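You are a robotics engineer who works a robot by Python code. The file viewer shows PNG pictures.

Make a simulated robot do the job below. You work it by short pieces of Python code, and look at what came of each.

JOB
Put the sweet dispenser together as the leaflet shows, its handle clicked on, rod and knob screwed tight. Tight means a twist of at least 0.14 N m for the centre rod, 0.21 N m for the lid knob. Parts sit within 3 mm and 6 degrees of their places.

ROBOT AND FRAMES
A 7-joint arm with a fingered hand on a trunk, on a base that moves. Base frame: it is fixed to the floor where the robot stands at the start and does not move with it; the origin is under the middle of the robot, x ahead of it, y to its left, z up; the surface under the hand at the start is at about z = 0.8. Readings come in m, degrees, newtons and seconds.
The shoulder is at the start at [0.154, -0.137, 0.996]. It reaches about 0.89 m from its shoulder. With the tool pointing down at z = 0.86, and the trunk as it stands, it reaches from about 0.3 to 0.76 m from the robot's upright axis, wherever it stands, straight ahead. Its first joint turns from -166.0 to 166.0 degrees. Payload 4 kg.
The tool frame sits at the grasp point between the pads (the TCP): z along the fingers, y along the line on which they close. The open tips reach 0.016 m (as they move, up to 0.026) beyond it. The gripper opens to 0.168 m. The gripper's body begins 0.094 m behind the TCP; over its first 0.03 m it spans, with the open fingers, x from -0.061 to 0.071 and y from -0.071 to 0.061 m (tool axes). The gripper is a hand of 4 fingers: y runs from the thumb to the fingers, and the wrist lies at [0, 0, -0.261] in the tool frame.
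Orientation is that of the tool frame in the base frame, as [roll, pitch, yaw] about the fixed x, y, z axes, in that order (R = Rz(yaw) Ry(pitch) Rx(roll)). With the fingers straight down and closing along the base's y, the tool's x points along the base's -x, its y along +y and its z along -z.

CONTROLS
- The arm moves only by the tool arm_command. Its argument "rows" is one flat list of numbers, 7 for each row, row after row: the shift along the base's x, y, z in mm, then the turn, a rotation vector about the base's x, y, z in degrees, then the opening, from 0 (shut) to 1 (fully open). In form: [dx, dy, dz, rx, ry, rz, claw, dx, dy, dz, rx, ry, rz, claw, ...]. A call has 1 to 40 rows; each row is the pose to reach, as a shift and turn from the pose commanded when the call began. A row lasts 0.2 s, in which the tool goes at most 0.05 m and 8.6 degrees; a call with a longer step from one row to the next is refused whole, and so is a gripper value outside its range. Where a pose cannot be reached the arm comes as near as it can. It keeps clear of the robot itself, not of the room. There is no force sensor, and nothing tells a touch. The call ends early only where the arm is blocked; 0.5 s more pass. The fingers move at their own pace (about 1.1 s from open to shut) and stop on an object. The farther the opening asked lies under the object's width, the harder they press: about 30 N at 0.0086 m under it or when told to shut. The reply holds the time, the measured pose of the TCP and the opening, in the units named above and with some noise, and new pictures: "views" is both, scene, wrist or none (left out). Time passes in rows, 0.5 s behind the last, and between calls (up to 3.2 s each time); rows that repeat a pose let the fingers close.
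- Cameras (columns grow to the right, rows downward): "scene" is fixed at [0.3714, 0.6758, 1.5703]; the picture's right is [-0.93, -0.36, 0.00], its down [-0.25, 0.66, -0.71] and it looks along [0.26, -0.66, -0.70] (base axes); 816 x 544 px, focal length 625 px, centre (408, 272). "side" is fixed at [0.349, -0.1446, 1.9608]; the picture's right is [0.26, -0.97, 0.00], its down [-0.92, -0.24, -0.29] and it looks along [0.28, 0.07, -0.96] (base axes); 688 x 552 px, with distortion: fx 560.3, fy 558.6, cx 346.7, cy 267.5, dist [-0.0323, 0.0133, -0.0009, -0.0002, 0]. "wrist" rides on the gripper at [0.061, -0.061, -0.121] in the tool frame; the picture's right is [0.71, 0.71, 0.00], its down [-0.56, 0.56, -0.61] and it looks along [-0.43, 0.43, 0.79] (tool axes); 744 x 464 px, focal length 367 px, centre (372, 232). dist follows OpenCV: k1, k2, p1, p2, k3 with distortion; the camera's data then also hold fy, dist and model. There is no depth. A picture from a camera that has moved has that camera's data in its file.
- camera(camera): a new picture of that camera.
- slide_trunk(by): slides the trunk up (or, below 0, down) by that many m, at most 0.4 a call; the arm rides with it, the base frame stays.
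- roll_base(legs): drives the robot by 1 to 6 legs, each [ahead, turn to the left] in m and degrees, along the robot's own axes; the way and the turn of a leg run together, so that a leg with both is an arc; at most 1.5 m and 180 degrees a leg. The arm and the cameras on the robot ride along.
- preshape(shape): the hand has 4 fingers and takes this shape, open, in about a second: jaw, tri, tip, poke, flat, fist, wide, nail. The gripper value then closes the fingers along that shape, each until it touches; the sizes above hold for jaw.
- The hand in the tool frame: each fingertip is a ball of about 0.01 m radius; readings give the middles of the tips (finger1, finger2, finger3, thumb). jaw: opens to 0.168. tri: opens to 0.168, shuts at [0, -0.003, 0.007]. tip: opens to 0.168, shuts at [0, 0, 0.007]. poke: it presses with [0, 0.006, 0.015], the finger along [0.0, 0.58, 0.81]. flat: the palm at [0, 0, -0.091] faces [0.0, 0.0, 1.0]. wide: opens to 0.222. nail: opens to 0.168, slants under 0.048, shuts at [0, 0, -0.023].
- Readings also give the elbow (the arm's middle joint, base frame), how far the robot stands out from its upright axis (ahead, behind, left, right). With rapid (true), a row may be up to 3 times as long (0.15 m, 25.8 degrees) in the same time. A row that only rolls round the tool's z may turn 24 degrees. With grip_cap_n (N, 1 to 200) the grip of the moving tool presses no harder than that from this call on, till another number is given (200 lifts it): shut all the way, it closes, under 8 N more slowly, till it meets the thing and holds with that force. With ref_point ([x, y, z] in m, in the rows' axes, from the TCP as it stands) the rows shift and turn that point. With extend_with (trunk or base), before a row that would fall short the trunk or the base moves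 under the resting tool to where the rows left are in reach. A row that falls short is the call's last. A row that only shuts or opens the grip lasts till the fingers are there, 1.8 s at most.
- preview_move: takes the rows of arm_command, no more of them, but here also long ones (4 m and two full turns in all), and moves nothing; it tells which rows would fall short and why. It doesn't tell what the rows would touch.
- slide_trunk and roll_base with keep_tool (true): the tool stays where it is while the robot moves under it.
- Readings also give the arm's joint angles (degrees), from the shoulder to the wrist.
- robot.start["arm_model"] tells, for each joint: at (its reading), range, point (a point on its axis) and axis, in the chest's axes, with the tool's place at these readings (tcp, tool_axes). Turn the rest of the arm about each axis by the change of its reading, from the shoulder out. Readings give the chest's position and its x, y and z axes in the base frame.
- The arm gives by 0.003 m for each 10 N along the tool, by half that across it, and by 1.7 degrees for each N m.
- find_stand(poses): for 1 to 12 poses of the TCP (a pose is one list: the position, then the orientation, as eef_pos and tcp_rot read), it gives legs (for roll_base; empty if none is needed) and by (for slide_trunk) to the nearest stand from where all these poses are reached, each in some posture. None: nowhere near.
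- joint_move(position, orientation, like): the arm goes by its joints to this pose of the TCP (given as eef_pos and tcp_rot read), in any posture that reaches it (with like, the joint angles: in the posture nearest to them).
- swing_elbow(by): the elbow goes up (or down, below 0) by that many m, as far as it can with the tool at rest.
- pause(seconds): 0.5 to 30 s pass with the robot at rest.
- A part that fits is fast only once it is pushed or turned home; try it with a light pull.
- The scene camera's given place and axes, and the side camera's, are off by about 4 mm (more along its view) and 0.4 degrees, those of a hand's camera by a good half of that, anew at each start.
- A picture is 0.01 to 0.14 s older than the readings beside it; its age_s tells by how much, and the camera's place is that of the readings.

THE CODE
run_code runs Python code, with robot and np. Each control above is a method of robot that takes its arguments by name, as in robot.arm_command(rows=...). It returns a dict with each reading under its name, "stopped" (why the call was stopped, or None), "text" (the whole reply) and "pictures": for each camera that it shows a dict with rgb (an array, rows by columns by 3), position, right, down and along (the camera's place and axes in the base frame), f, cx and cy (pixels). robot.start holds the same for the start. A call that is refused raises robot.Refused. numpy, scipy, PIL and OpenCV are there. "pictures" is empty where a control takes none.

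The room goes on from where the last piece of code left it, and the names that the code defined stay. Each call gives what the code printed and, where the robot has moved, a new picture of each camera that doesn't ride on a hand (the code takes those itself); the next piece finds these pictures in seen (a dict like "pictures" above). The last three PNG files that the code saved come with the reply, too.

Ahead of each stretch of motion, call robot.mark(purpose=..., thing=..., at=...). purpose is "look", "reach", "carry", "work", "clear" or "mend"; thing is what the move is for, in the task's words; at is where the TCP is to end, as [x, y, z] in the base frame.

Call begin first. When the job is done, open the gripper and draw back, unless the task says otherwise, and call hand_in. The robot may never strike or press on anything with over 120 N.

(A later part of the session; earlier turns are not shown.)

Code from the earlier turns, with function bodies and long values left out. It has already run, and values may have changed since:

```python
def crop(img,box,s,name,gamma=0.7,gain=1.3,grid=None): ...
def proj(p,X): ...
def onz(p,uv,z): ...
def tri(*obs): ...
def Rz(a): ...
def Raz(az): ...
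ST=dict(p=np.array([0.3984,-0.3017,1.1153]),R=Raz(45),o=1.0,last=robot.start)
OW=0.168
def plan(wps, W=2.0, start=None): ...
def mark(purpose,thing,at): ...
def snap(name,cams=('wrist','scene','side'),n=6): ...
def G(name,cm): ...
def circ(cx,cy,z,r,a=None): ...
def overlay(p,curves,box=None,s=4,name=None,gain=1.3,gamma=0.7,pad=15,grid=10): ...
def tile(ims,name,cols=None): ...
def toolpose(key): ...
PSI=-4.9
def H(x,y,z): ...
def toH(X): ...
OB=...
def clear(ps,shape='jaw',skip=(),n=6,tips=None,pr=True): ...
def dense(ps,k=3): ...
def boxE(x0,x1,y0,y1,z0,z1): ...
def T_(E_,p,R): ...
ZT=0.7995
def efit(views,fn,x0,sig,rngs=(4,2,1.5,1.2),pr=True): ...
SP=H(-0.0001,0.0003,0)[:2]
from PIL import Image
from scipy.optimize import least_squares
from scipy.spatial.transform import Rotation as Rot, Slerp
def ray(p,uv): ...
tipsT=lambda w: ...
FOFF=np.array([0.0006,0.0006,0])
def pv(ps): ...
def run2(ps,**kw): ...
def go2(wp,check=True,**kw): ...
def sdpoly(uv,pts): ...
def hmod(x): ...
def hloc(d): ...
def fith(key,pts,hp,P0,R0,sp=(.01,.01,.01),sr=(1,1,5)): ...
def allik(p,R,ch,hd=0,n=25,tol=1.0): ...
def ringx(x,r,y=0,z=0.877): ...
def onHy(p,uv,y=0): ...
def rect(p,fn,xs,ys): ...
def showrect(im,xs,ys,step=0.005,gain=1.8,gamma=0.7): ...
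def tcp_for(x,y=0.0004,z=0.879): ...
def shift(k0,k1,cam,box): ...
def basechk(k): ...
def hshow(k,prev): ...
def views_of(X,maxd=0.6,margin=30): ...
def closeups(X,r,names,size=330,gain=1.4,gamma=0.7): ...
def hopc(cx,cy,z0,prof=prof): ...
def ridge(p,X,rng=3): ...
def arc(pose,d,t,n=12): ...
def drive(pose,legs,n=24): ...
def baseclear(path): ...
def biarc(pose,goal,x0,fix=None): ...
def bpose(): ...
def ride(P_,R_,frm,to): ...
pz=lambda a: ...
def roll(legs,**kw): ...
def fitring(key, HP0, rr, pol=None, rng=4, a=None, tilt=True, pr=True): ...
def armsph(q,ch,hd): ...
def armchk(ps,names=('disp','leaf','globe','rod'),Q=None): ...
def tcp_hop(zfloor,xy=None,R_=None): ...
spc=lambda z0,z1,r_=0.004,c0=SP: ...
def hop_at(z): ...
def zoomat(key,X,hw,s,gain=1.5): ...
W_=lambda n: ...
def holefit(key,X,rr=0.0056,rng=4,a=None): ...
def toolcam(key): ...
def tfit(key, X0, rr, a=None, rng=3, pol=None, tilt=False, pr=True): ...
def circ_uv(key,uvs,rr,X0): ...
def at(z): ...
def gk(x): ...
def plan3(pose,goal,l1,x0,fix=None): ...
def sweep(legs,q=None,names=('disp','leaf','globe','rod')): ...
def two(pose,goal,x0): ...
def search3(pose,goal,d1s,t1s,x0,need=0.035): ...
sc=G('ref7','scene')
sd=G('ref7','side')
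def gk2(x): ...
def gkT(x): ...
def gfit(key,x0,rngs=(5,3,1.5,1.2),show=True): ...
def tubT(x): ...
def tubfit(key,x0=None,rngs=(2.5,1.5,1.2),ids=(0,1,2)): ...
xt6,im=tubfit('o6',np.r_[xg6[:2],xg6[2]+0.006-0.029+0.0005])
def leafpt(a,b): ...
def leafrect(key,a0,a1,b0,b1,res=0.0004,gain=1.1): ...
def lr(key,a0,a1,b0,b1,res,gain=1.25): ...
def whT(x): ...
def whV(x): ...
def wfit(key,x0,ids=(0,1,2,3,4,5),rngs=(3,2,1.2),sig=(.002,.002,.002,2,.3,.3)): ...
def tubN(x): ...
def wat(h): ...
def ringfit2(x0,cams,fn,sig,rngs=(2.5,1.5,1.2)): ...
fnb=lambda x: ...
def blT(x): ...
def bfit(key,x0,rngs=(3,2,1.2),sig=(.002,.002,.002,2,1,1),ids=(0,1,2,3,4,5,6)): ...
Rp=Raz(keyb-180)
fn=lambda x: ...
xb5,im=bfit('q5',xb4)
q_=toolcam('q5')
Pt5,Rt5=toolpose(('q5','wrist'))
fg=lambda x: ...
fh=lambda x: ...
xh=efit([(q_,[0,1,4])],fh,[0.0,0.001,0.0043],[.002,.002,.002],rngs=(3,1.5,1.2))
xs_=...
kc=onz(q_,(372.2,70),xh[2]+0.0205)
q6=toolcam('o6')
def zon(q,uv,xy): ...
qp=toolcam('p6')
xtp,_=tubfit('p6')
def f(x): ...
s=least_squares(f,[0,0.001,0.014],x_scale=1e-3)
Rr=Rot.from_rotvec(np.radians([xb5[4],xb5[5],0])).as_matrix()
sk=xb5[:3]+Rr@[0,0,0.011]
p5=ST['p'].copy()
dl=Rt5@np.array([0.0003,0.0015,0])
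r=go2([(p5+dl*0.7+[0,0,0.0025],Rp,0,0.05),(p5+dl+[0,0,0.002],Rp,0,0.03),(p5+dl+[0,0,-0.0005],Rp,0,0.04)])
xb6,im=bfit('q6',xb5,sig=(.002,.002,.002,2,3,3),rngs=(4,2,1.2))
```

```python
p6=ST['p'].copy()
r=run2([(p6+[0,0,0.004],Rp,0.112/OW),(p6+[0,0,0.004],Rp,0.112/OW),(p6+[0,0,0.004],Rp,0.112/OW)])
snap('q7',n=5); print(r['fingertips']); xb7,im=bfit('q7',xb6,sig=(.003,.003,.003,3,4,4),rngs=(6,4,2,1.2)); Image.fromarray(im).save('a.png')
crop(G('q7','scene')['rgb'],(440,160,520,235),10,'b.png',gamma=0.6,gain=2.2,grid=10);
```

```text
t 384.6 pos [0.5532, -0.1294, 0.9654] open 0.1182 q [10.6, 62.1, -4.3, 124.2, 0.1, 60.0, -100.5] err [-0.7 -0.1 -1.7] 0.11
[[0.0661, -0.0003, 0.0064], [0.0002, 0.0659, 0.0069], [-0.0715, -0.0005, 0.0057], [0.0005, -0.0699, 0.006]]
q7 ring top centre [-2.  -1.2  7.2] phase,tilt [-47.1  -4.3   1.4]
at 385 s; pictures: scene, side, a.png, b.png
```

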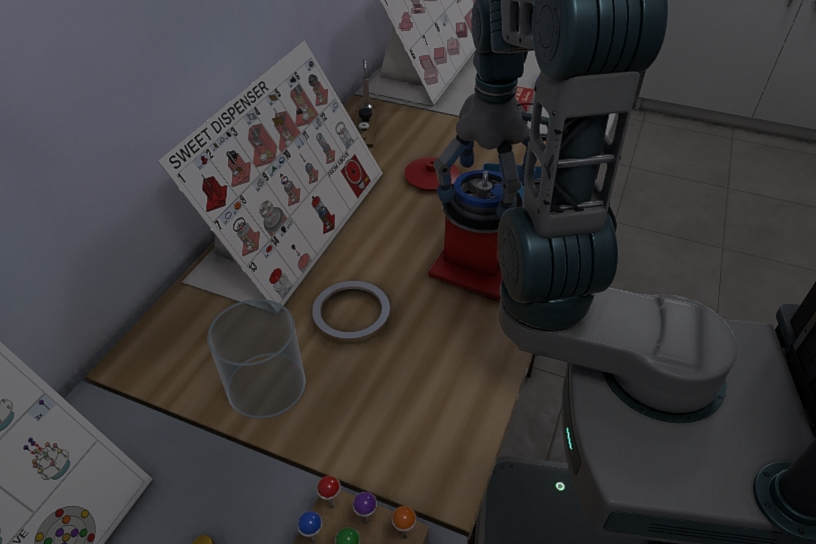

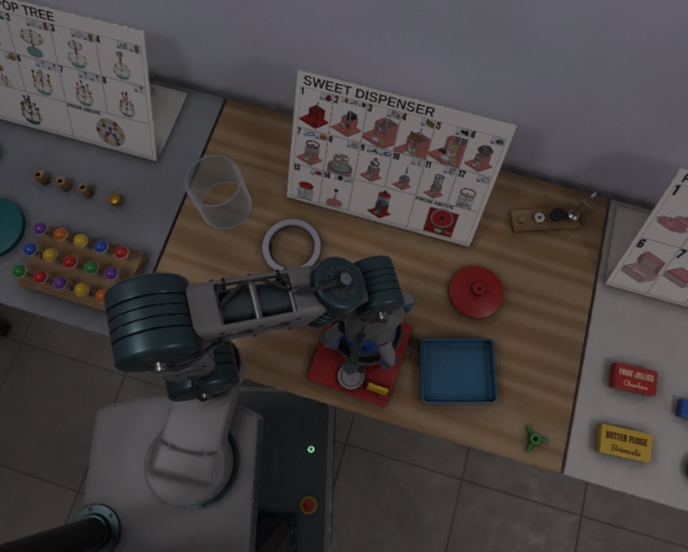

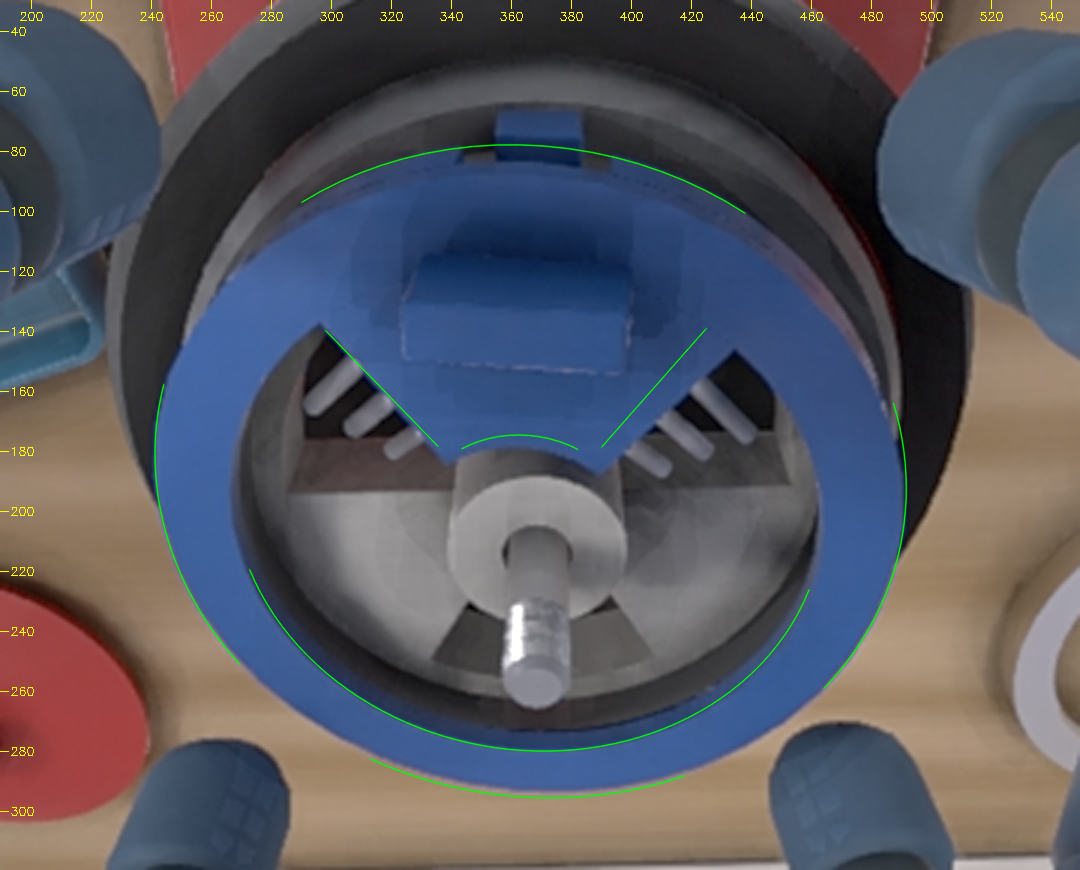

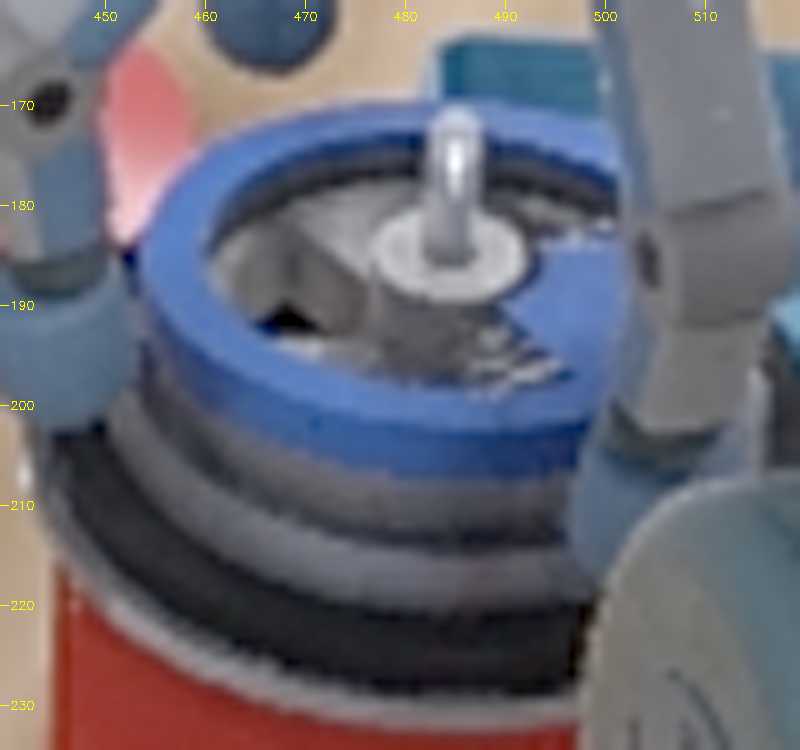

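```python
q_=toolcam('q7'); Pt7,Rt7=toolpose(('q7','wrist'))
def blP(x,pts):
    R_=Rot.from_rotvec(np.radians([x[4],x[5],0])).as_matrix(); return np.array(x[:3])+np.array([[r_*np.cos(np.radians(x[3]+a)),r_*np.sin(np.radians(x[3]+a)),0] for r_,a in pts])@R_.T
cp=[(0.0397,-38.3),(0.0397,38.3),(0.0157,-38.3),(0.0157,38.3)]; cuv=np.array([(298.5,137),(434.5,146.5),(338,184),(389,187.5)])
def f(x):
    R_=Rot.from_rotvec(np.radians([x[4],x[5],0])).as_matrix()
    return np.r_[(proj(q_,blP(x,cp))-cuv).ravel(),sdpoly(proj(q_,x[:3]+circ(0,0,0,0.05)@R_.T),[(241.5,182),(491,195),(370,293.5),(365,83.5),(280,260.5)])]
s=least_squares(f,xb7,x_scale=[.001]*3+[1]*3); print(s.x.round(4),s.fun.round(1))
xb7,im=bfit('q7',s.x,sig=(.001,.001,.001,1,1,1),rngs=(2,1.2))
def axisfit(q_,tip,hub,step,x0=(0,0.001,0.014)):
    f=lambda x:np.r_[proj(q_,np.array([x+[0,0,-0.0365]]))[0]-tip,proj(q_,np.array([x+[0,0,-0.010]]))[0]-hub,(np.hypot(*(onz(q_,step,x[2]+0.011)-x)[:2])-0.0514)*2500]
    s=least_squares(f,x0,x_scale=1e-3); print('axis, rim z',(s.x*1e3).round(1),s.fun.round(1)); return s.x
xa=axisfit(q_,(367.6,256.8),(368.5,213.5),(368.5,63.5))
Rr=Rot.from_rotvec(np.radians([xb7[4],xb7[5],0])).as_matrix(); print('top',(xb7[:3]-xa)*1e3,'skirt bottom',(xb7[:3]+Rr@[0,0,0.011]-xa)*1e3,'axis',Rr[:,2])
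for a in range(0,360,45): 
    v=xb7[:3]+Rr@[0.05*np.cos(np.radians(a)),0.05*np.sin(np.radians(a)),0]; print(a,'top above rim',round((xa[2]-v[2])*1e3,1),end='; ')
Image.fromarray(im).save('a.png')
```

```text
[ -0.0034  -0.0002   0.0069 -42.966   -2.6879   4.1986] [-1.5 -1.6  0.6 -1.1  1.3 -0.2  0.3  0.2 -0.2  0.4 -0.6  2.2  0.2]
q7 ring top centre [-3.6  0.1  6.9] phase,tilt [-43.4  -2.    4.6]
axis, rim z [-1.6  0.8 15.1] [ 0.1  0.2 -0.1 -0.4  0.1]
top [-2.04443786 -0.78664473 -8.14571909] skirt bottom [-1.17182063 -0.40113325  2.81283556] axis [0.07932884 0.0350465  0.99623224]
0 top above rim 12.1; 45 top above rim 12.2; 90 top above rim 9.9; 135 top above rim 6.6; 180 top above rim 4.2; 225 top above rim 4.1; 270 top above rim 6.4; 315 top above rim 9.7;
at 385 s; pictures: a.png
```

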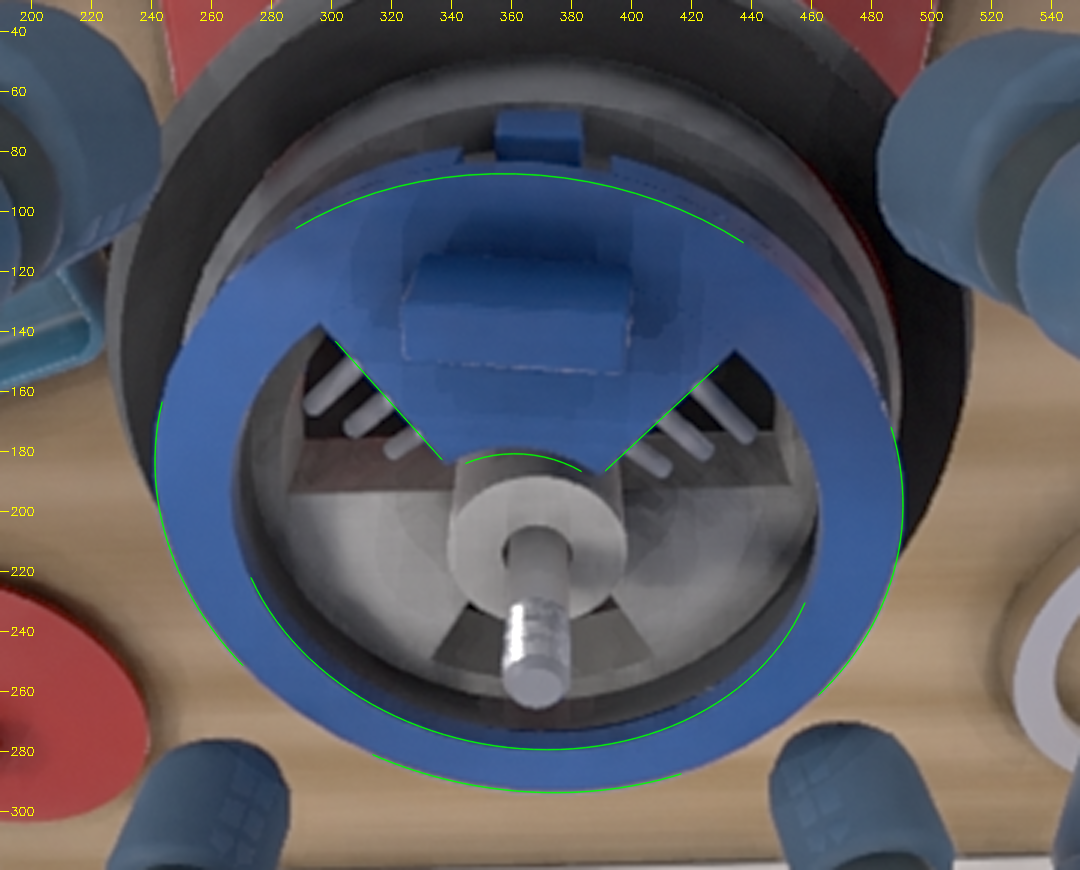

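```python
p7=ST['p'].copy(); dv=Rt7@np.array([np.cos(np.radians(8)),np.sin(np.radians(8)),0])
r=go2([(p7+dv*0.005+[0,0,-0.0045],Rp,None,0.1),(p7+dv*0.0118+[0,0,-0.0045],Rp,None,0.04)])
snap('q8',n=5); print(r['fingertips']); q_=toolcam('q8')
x0=np.r_[xa[:2]-0.0118*np.array([np.cos(np.radians(8)),np.sin(np.radians(8))]),xa[2]-0.0045-0.004,-44,0,0]
xb8,im=bfit('q8',x0,sig=(.003,.003,.003,3,3,3),rngs=(4,3,2,1.2),ids=(0,1,2,3,5,6)); Image.fromarray(im).save('a.png')
crop(G('q8','scene')['rgb'],(440,160,520,235),10,'b.png',gamma=0.6,gain=2.2,grid=10);
```

```text
t 386.8 pos [0.5476, -0.1196, 0.9624] open 0.1132 q [9.7, 63.1, -6.0, 126.9, 0.0, 59.0, -100.6] err [ 0.2 -0.2 -0.2] 0.12
[[0.0661, -0.0003, 0.0064], [0.0002, 0.0659, 0.0069], [-0.0679, 0.0004, 0.006], [-0.0004, -0.0659, 0.006]]
q8 ring top centre [-11.5  -1.6   6.4] phase,tilt [-44.3   0.1   0.3]
at 387 s; pictures: scene, side, a.png, b.png
```

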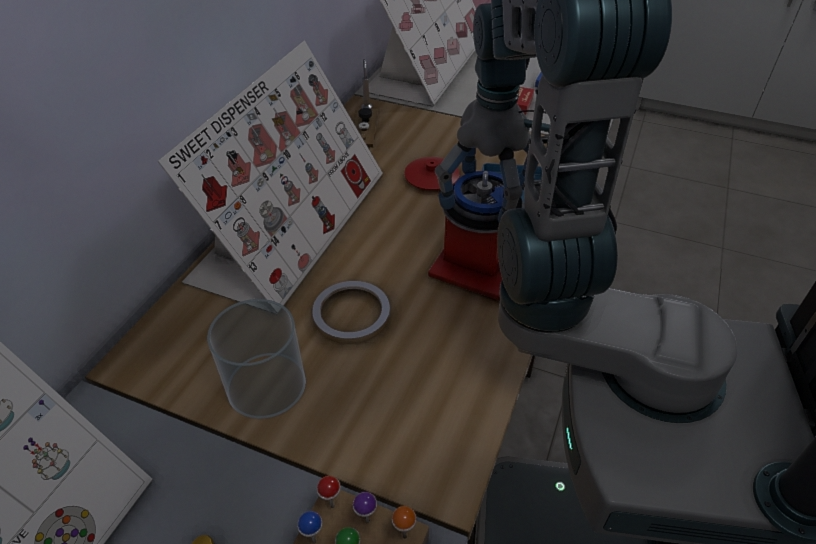

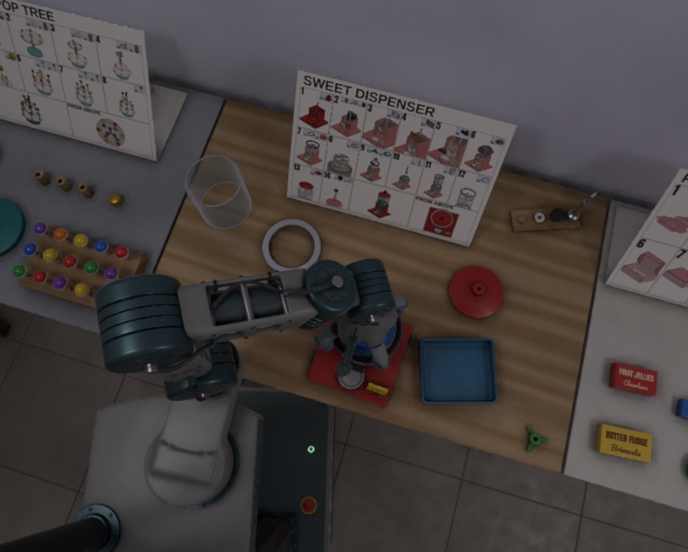

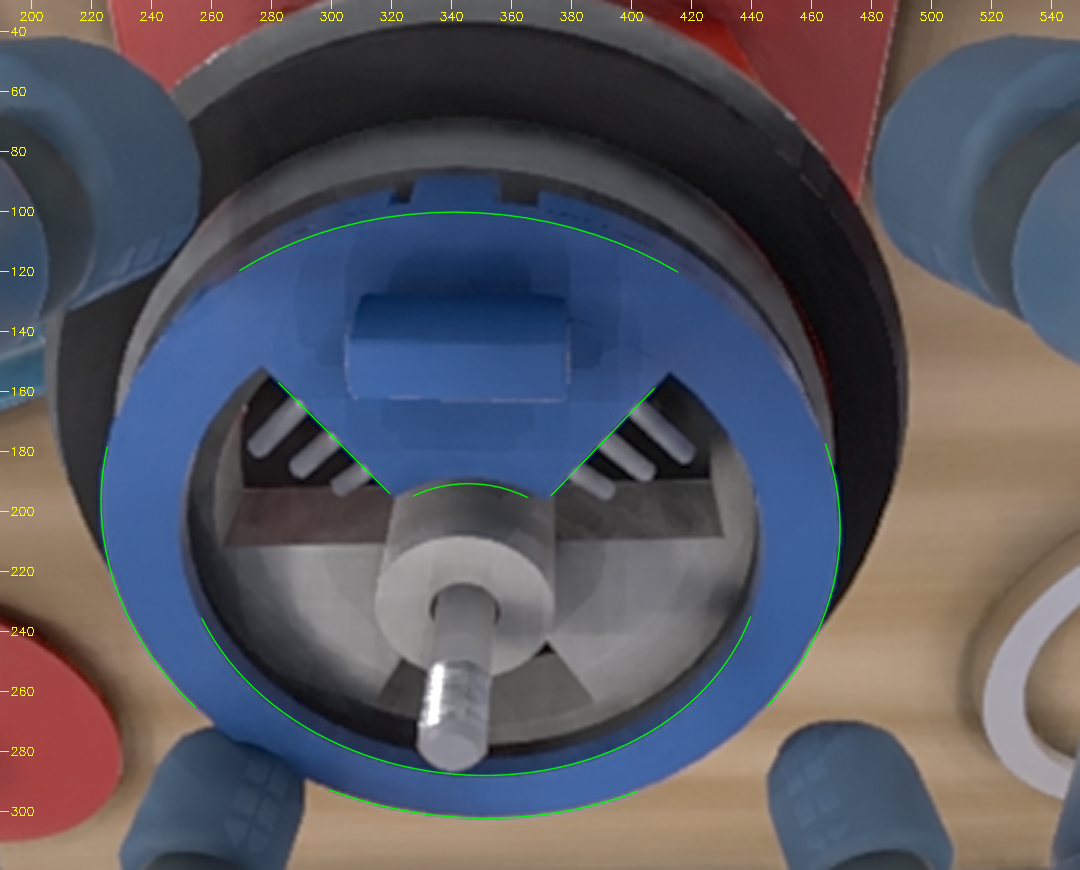

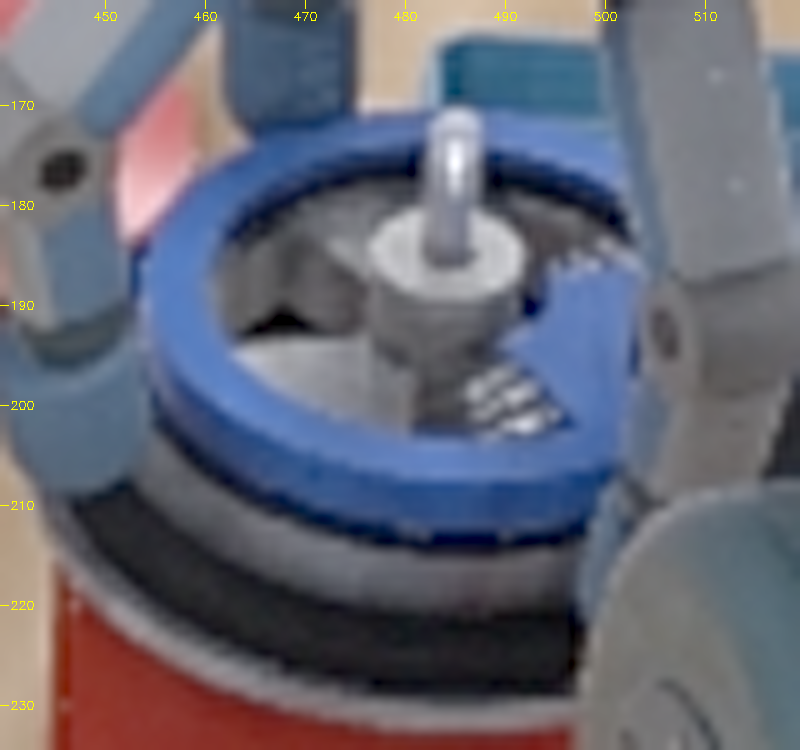

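```python
vs=views_of([0.445,-0.53,0.81],0.6,10); print([(v[0],v[1],v[3]) for v in vs])
tile(closeups([0.445,-0.53,0.808],0.04,[v[0] for v in vs[:15]],size=260,gain=1.6,gamma=0.7),'a.png',5)
xs=np.arange(0.045,-0.045,-0.0002)
tile([showrect(rect(q_,lambda a,b:np.array([0.445+a,-0.53+b,0.804]),xs,xs),xs,xs,0.01,gain=2.3) for q_ in(sd,sc)]+[crop(sc['rgb'],(558,143,594,168),14,None,gamma=0.6,gain=2.2,grid=10),crop(sd['rgb'],(518,420,554,456),12,None,gamma=0.6,gain=2.2,grid=10)],'b.png',2)
```

```text
[('sign7', np.float64(0.474), 20), ('sign8', np.float64(0.479), 20), ('sign6', np.float64(0.48), 18), ('sign5', np.float64(0.482), 18), ('sign4', np.float64(0.496), 21), ('k4', np.float64(0.528), 27), ('p5', np.float64(0.554), 29), ('box5', np.float64(0.564), 25), ('box4', np.float64(0.565), 25), ('p4', np.float64(0.573), 32), ('p6', np.float64(0.59), 35), ('box3', np.float64(0.599), 32)]
at 387 s; pictures: a.png, b.png
```

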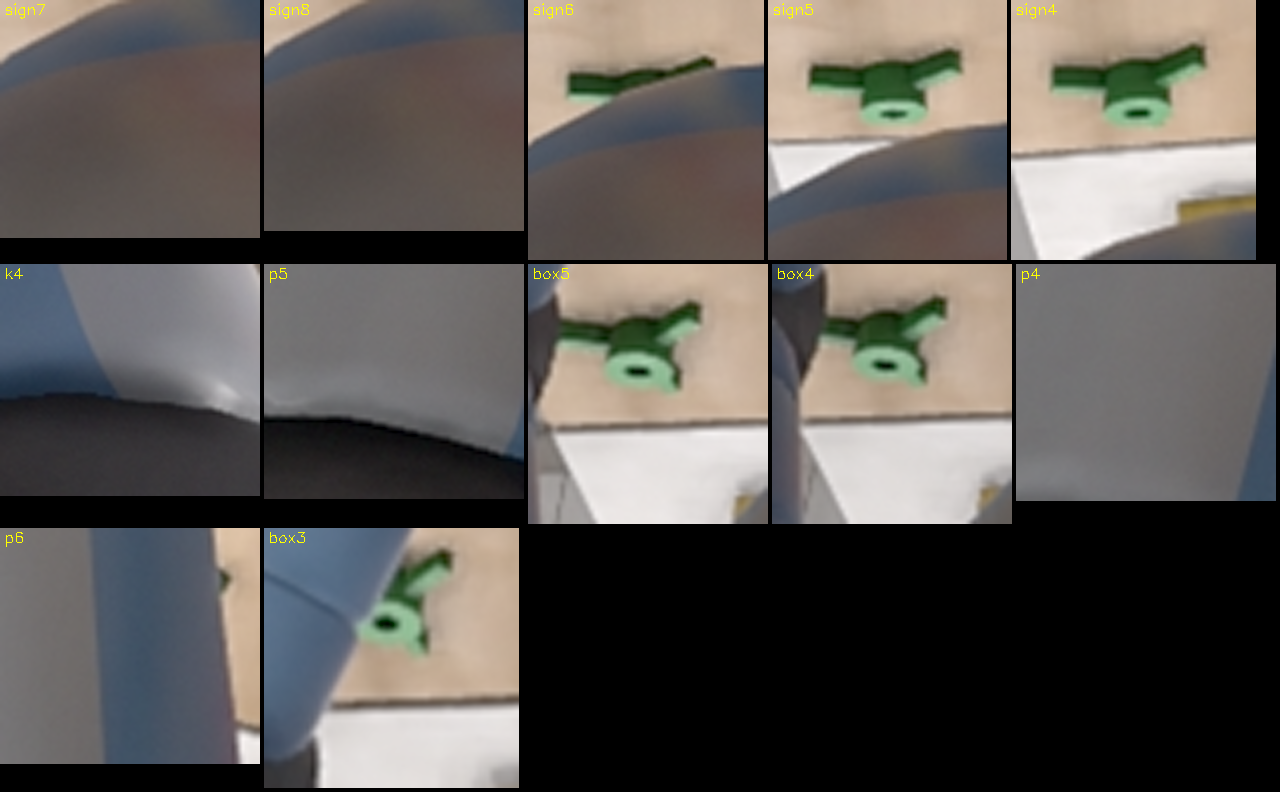

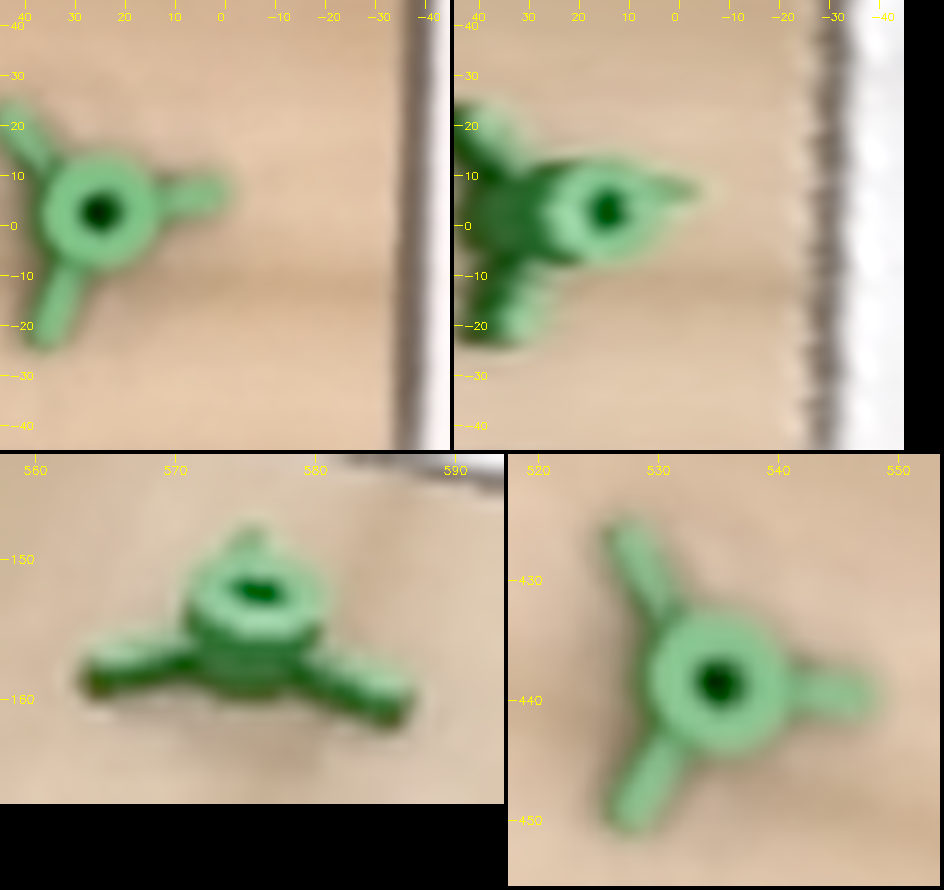

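```python
def stM(x):
    cx,cy,z0,ph,rh,hh,ha,ra,wa=x; o=np.array([cx,cy,z0]); cur=[circ(cx,cy,z0+hh,rh),circ(cx,cy,z0,rh),circ(cx,cy,z0+hh,0.0047)]
    for k in range(3): cur+=T_(boxE(rh,ra,-wa/2,wa/2,0,ha),o,Rz(ph+120*k))
    return cur
Xs,res=tri((sd,(535.0,438.6)),(sc,(575.9,152.3))); print(Xs,res)
ims=[]
for nm in('sign4','box5'):
    q_=G(nm,'wrist'); uv=proj(q_,np.array([[0.4478,-0.5025,0.807]]))[0]; b=(int(uv[0]-32),int(uv[1]-22),int(uv[0]+32),int(uv[1]+22))
    ims.append(crop(q_['rgb'],b,10,None,grid=10,gain=1.5)); ims.append(overlay(q_,stM([Xs[0],Xs[1],ZT,-83,0.011,0.014,0.006,0.028,0.005]),box=b,s=10,gain=1.5))
ims.append(overlay(sc,stM([Xs[0],Xs[1],ZT,-83,0.011,0.014,0.006,0.028,0.005]),box=(558,143,594,168),s=17.7,gain=2.2)); ims.append(overlay(sd,stM([Xs[0],Xs[1],ZT,-83,0.011,0.014,0.006,0.028,0.005]),box=(518,420,554,456),s=12,gain=2.2))
tile(ims,'a.png',2)
```

```text
[ 0.447  -0.502   0.8129] [[0.0, -0.1], [0.1, 0.0]]
at 387 s; pictures: a.png
```

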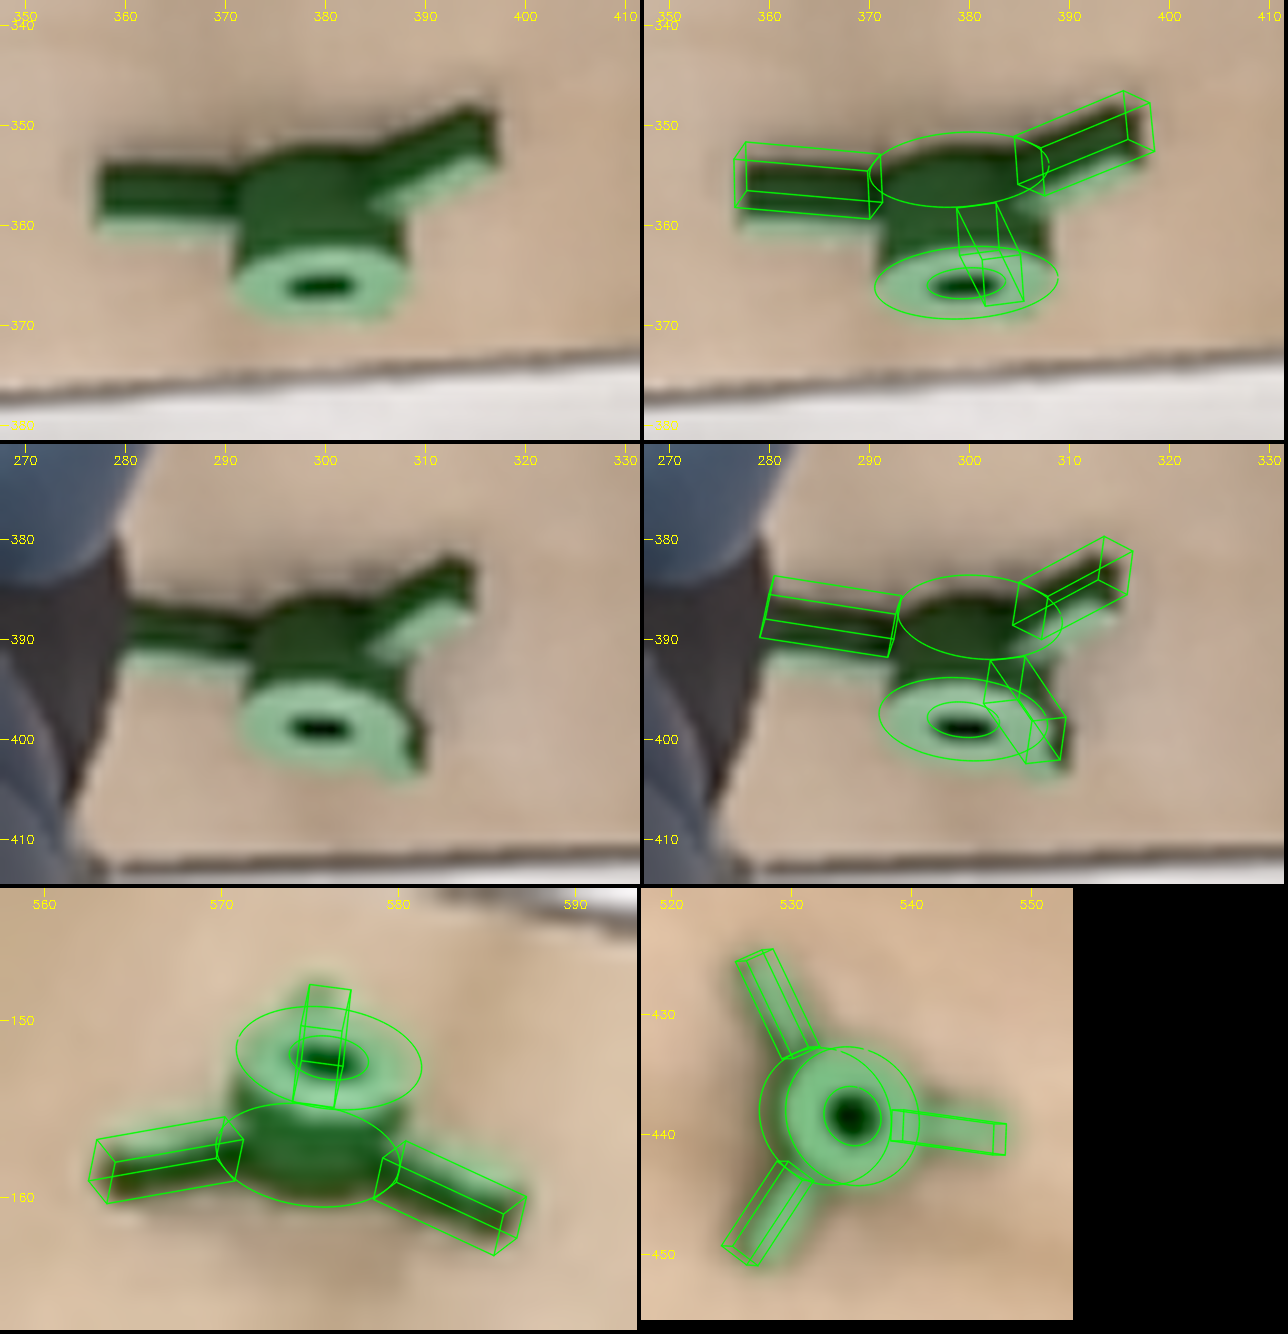

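```python
OB['blue']=('cyl',SP[0],SP[1],0.944,0.9556,0.05,0.039); OB['bluetab']=('box',H(-0.0366,0,0.963),Rz(PSI),np.array([0.003,0.0125,0.0073])); OB['whub']=('cyl',SP[0],SP[1],0.93,0.9615,0.012)
sC=np.array([0.447,-0.502,ZT])
mark('clear','blue ring',np.r_[SP,1.02])
p8=ST['p'].copy()
r=go2([(p8-dv*0.005+[0,0,0.004],Rp,0.125,0.15),(p8-dv*0.009+[0,0,0.06],Rp,0.14,0.7)])
snap('q9',('wrist',),4); xb9,im=bfit('q9',[-0.004,0,0.0665,-44.3,0,0],sig=(.003,.003,.003,3,3,3),rngs=(4,3,2,1.2)); Image.fromarray(im).save('a.png')
Pt9,Rt9=toolpose(('q9','wrist')); print('ring top H',toH(Pt9+Rt9@(xb9[:3]+FOFF)).round(4))
mark('reach','green stirrer',sC+[0,0,0.018])
r=robot.preshape(shape='tip'); ST['last']=r; ST['o']=1.0; print(r['fingertips'],r['eef_pos'],ST['p'])
Rs=Raz(22); hv=sC+[0,0,0.06]-Rs@FOFF
wp=[(np.array([0.49,-0.33,1.01]),Raz(12),0.06,1),(np.array([0.45,-0.49,0.93]),Rs,0.034,1),(hv,Rs,0.034,0.7)]
ps=plan(wp+[(sC+[0,0,0.018],Rs,0.034,0.3)]); armchk(ps); print(pv(ps)[:60])
for w in(0.168,0.034): clear(dense(ps)[(0 if w>0.1 else 12):(12 if w>0.1 else None)],n=5,tips=np.array(tipsT(w)))
```

```text
t 388.3 pos [0.5522, -0.1252, 1.0195] open 0.1404 q [11.3, 61.0, -9.1, 117.8, 0.0, 71.3, -100.1] err [-0.1  1.7 -3.1] 0.04
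q9 ring top centre [-3.3 -0.9 64.7] phase,tilt [-44.2   0.3   0.4]
ring top H [-0.0013  0.0003  0.9568]
[[0.1202, 0.0, -0.0096], [0.0003, 0.0925, 0.007], [-0.1206, 0.0007, -0.0098], [-0.0004, -0.0941, 0.0068]] [0.5521, -0.1254, 1.0197] [ 0.55232178 -0.12694762  1.02260824]
arm: {'disp': (81, 16, 5), 'leaf': (418, 16, 3), 'globe': (351, 16, 5), 'rod': (425, 16, 15)} ik err 0.0 margin [107.  74.  63.  30.  84.  43.  25.] end [  57.   37.   55.   66.   -0.   59. -147.]
every row is in reach
fingertips at the last pose, as now be
clear: spindle 30.2(r8,f1), blue 42.3(r11,f1), whub 45.1(r9,f1), tub 46.3(r11,f1), step 56.8(r11,f1)
clear: table 0.8(r38,f1), apron 25.3(r38,f1), tray 38.4(r38,f1), blue 75.0(r0,f1), tub 80.3(r0,f1)
at 389 s; pictures: scene, side, a.png
```

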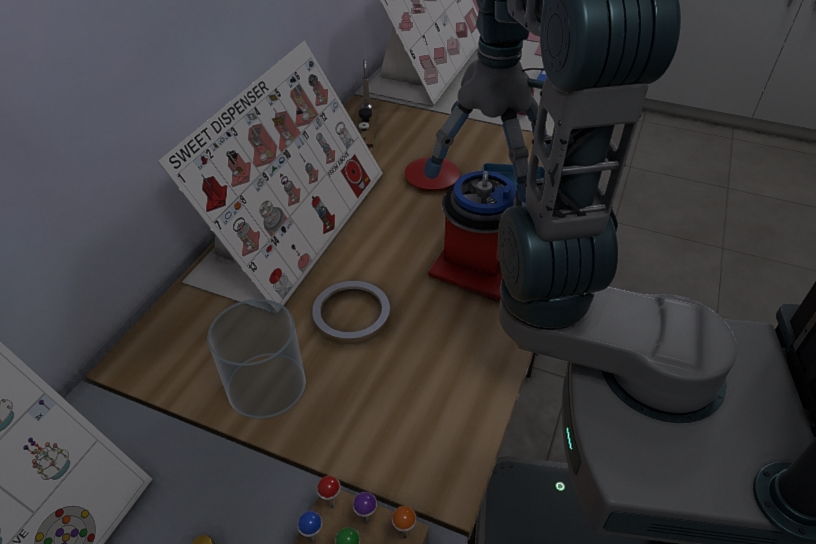

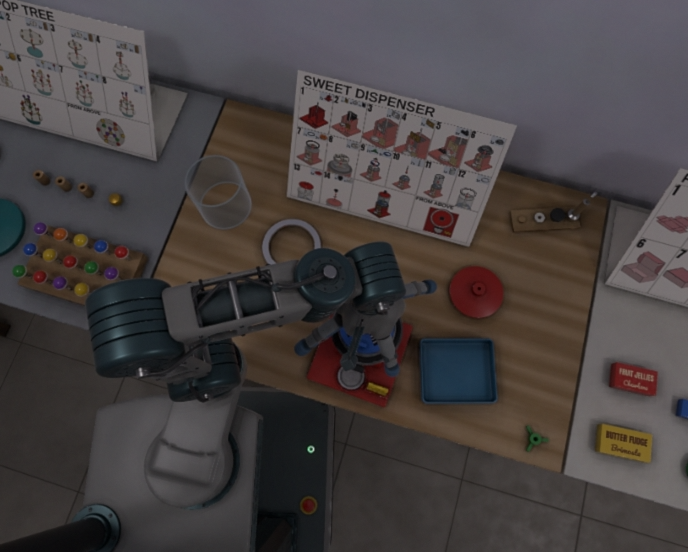

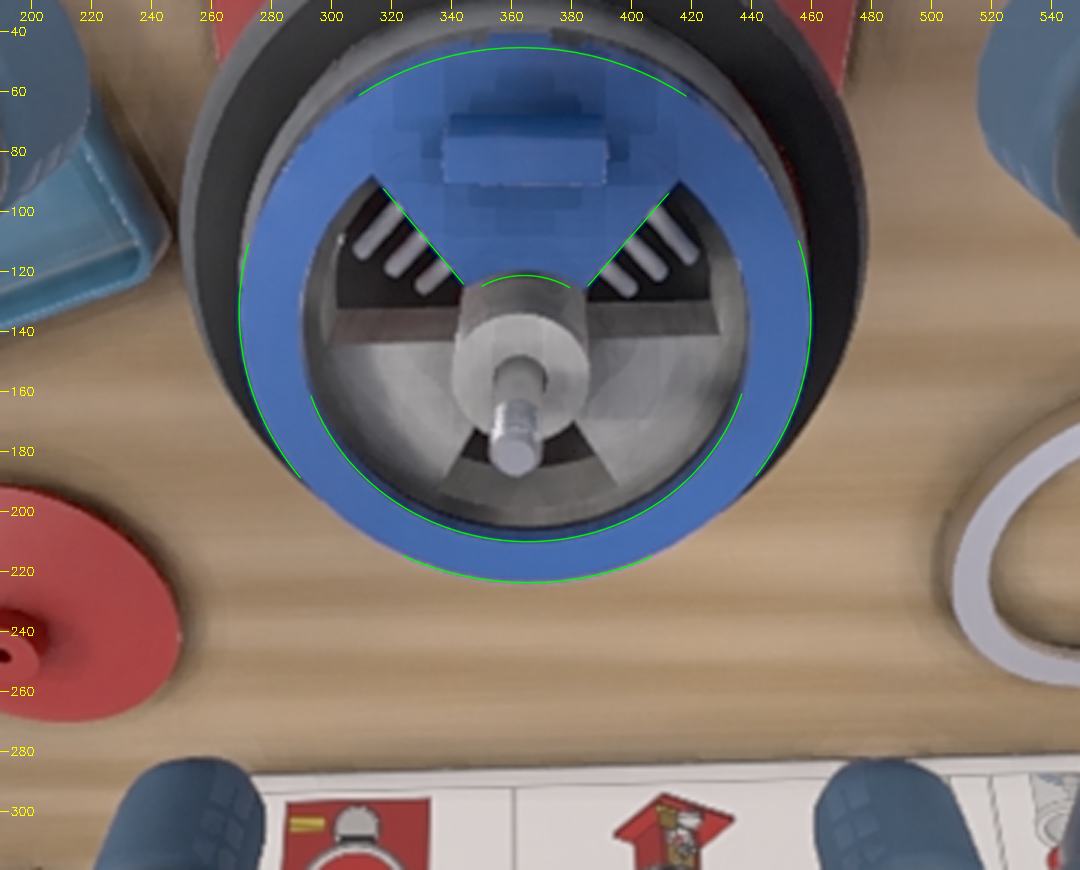

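```python
r=go2(wp)
snap('r1',n=5); p=G('r1','wrist'); Pt,Rt=toolpose(('r1','wrist')); print(ST['p']-Pt,r['fingertips'])
tile([crop(p['rgb'],(290,70,450,230),4,None,grid=10,gain=1.4),overlay(p,stM([sC[0],sC[1],ZT,-83,0.0105,0.012,0.0065,0.028,0.005]),box=(290,70,450,230),s=4,gain=1.4)],'a.png')
```

```text
t 392.6 pos [0.4481, -0.504, 0.8577] open 0.0336 q [57.0, 36.9, 51.4, 64.1, -0.3, 64.5, -147.1] err [ 0.8 -1.2 -1.8] 0.24
[ 0.0011962  -0.00174177  0.00018879] [[0.1243, 0.0002, -0.0125], [0.0003, 0.0261, 0.0061], [-0.1244, 0.0001, -0.0129], [0.0001, -0.0273, 0.0071]]
at 393 s; pictures: scene, side, a.png
```

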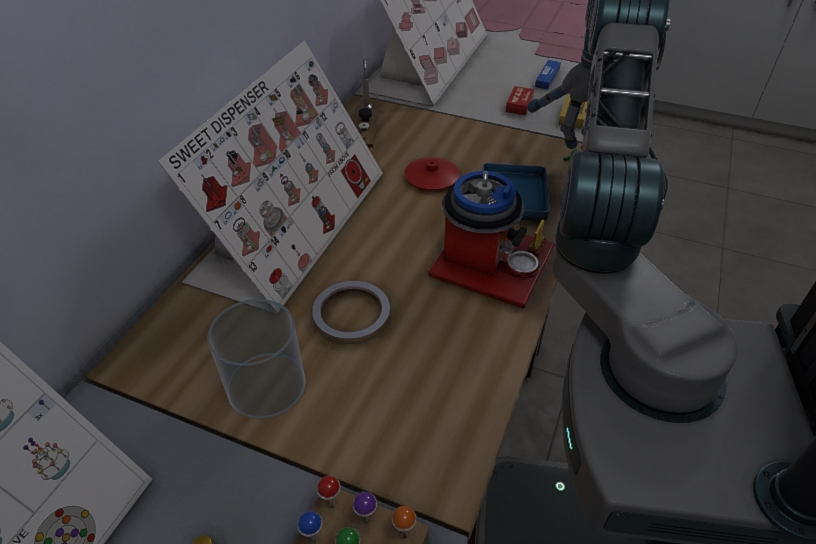

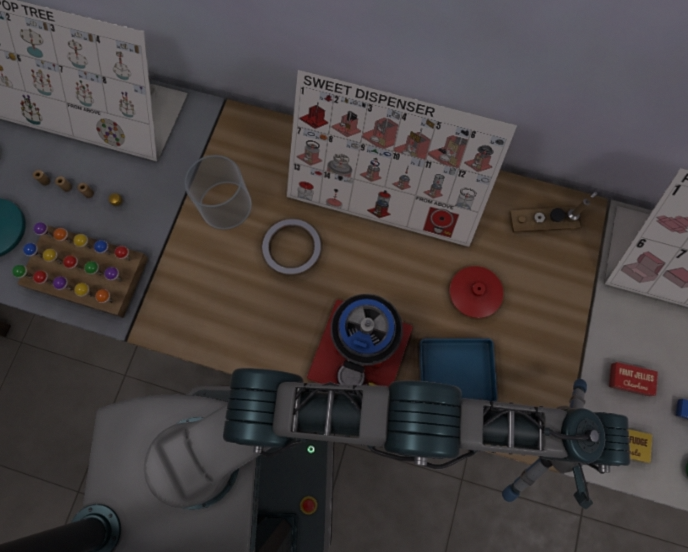

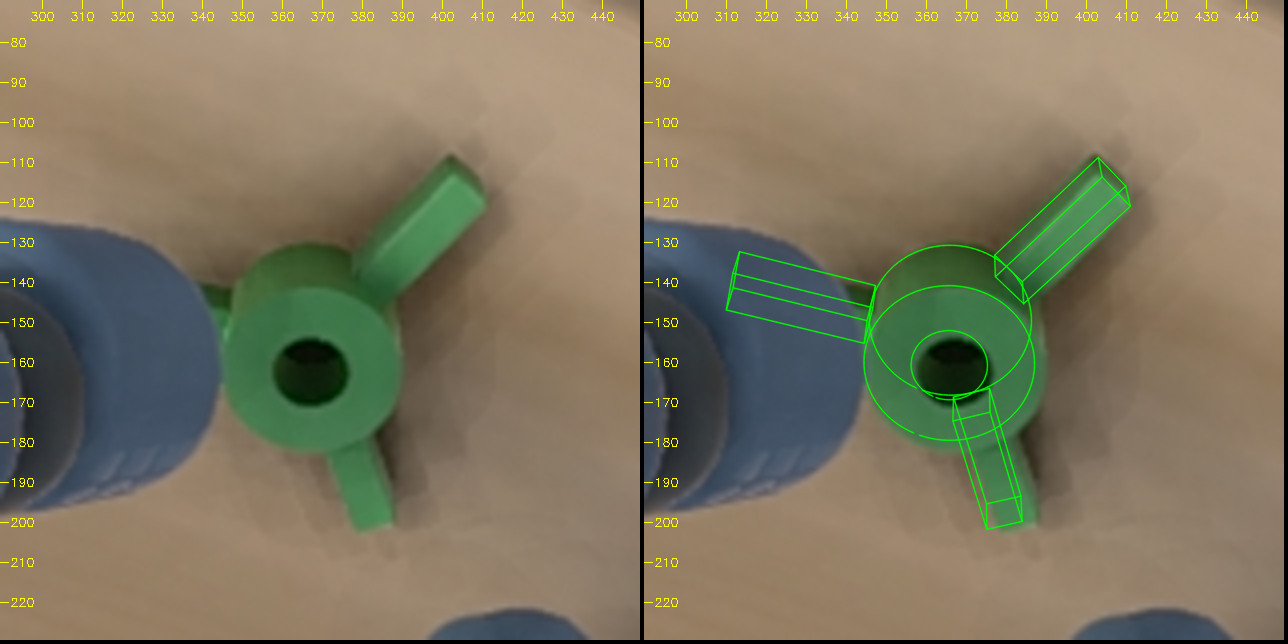

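```python
q_=toolcam('r1'); x0=Rt.T@(sC+[0,0,0.012]-Pt)-FOFF; print((x0*1e3).round(1))
def stV(x,d=None):
    cx,cy,zt,ph,ax,ay=x[:6]; rh,hh,dt,ra,wa=(x[6:] if len(x)>6 else STD); R_=Rot.from_rotvec(np.radians([ax,ay,0])).as_matrix(); o=np.array([cx,cy,zt])
    cur=[circ(0,0,0,rh,np.arange(-110,190,6)),circ(0,0,0,0.0046,np.arange(0,360,10)),circ(0,0,hh,rh,np.arange(-100,-24,5))]
    for k in (0,1,2):
        Rk=Rz(ph+120*k)
        for y in(-wa/2,wa/2): cur.append(np.c_[np.linspace(0.017,ra-0.001,9),np.full(9,y),np.full(9,dt)]@Rk.T)
        cur.append(np.c_[np.full(5,ra),np.linspace(-wa/3,wa/3,5),np.full(5,dt)]@Rk.T)
    return [o+cv@R_.T for cv in cur]
xs1=efit([(q_,[0,1,2,3,4,5,6,7,8])],stV,[x0[0],x0[1]+0.0012,x0[2],-2,0,0,0.011,0.012,0.005,0.028,0.005],[.002,.002,.0007,3,.1,.1,.0005,.002,.002,.001,.001],rngs=(3,2,1.2)); print((xs1[:3]*1e3).round(1),xs1[3:].round(4)); STD=xs1[6:].copy()
overlay(q_,stV(xs1),box=(330,95,430,215),s=7,name='a.png',gain=1.4);
```

```text
[-1.7 -1.3 47.8]
efit med px 0.12 [(0, 48, 0.0), (1, 36, -0.1), (2, 16, -0.0), (3, 9, -0.0), (4, 9, 0.1), (5, 5, -0.1), (6, 4, 0.1), (7, 9, -0.1), (8, 5, 0.1)]
[-1.7 -0.2 47.6] [-2.8908 -0.0004  0.0049  0.0112  0.0136  0.0062  0.0282  0.0058]
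at 393 s; pictures: a.png
```

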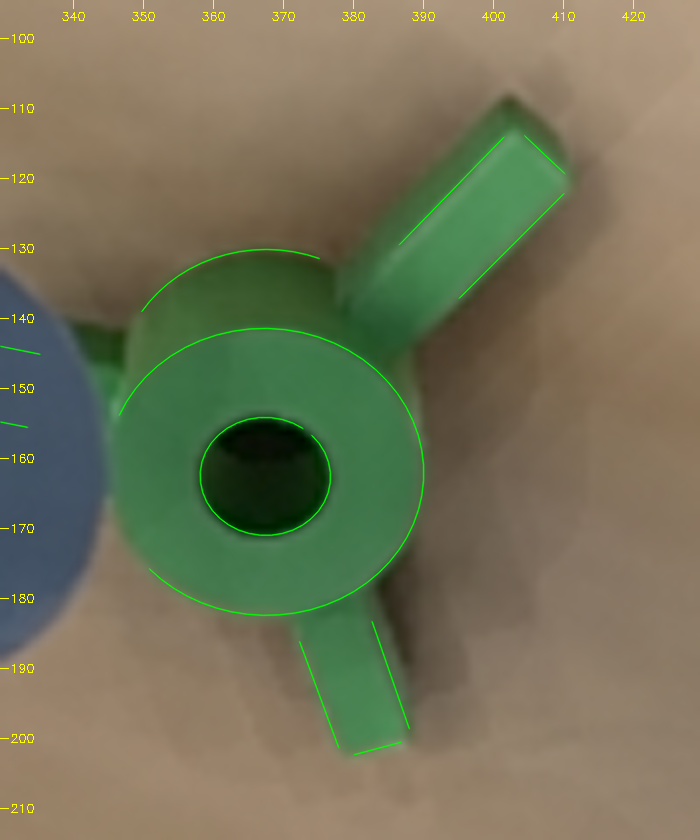

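```python
Rs=Raz(24.8); pg=ST['p']+Rt@np.r_[xs1[0]+0.0013,xs1[1],xs1[2]-0.0058]
r=go2([(pg+[0,0,0.014],Rs,0.034,0.4),(pg,Rs,0.033,0.14)])
snap('r2',('wrist',),3); print(r['fingertips'])
def sfit(key,x0,ids=(0,1,2,3,4,5),rngs=(4,2,1.2),sig=(.002,.002,.002,3,2,2)):
    q_=toolcam(key); x=efit([(q_,list(ids))],stV,x0,sig,rngs=rngs,pr=False); print(key,'stirrer top centre',(x[:3]*1e3).round(1),'phase,tilt',x[3:].round(1)); return x,overlay(q_,stV(x),box=(300,130,440,290),s=4.5,grid=10,gain=1.5)
xs2,im2=sfit('r2',[-0.0013,0,0.0058,0,0,0],sig=(.002,.002,.001,3,.1,.1)); Image.fromarray(im2).save('a.png')
```

```text
t 394.3 pos [0.447, -0.5029, 0.8169] open 0.0346 q [57.0, 36.8, 55.4, 65.5, -0.2, 59.2, -150.3] err [-0.8  0.1 -0.8] 0.46
[[0.1233, 0.0005, -0.0136], [0.0003, 0.0261, 0.0061], [-0.1236, 0.0002, -0.0129], [-0.0007, -0.0257, 0.0058]]
r2 stirrer top centre [-1.6 -1.4  5.2] phase,tilt [-0.2 -0.   0. ]
at 394 s; pictures: scene, side, a.png
```

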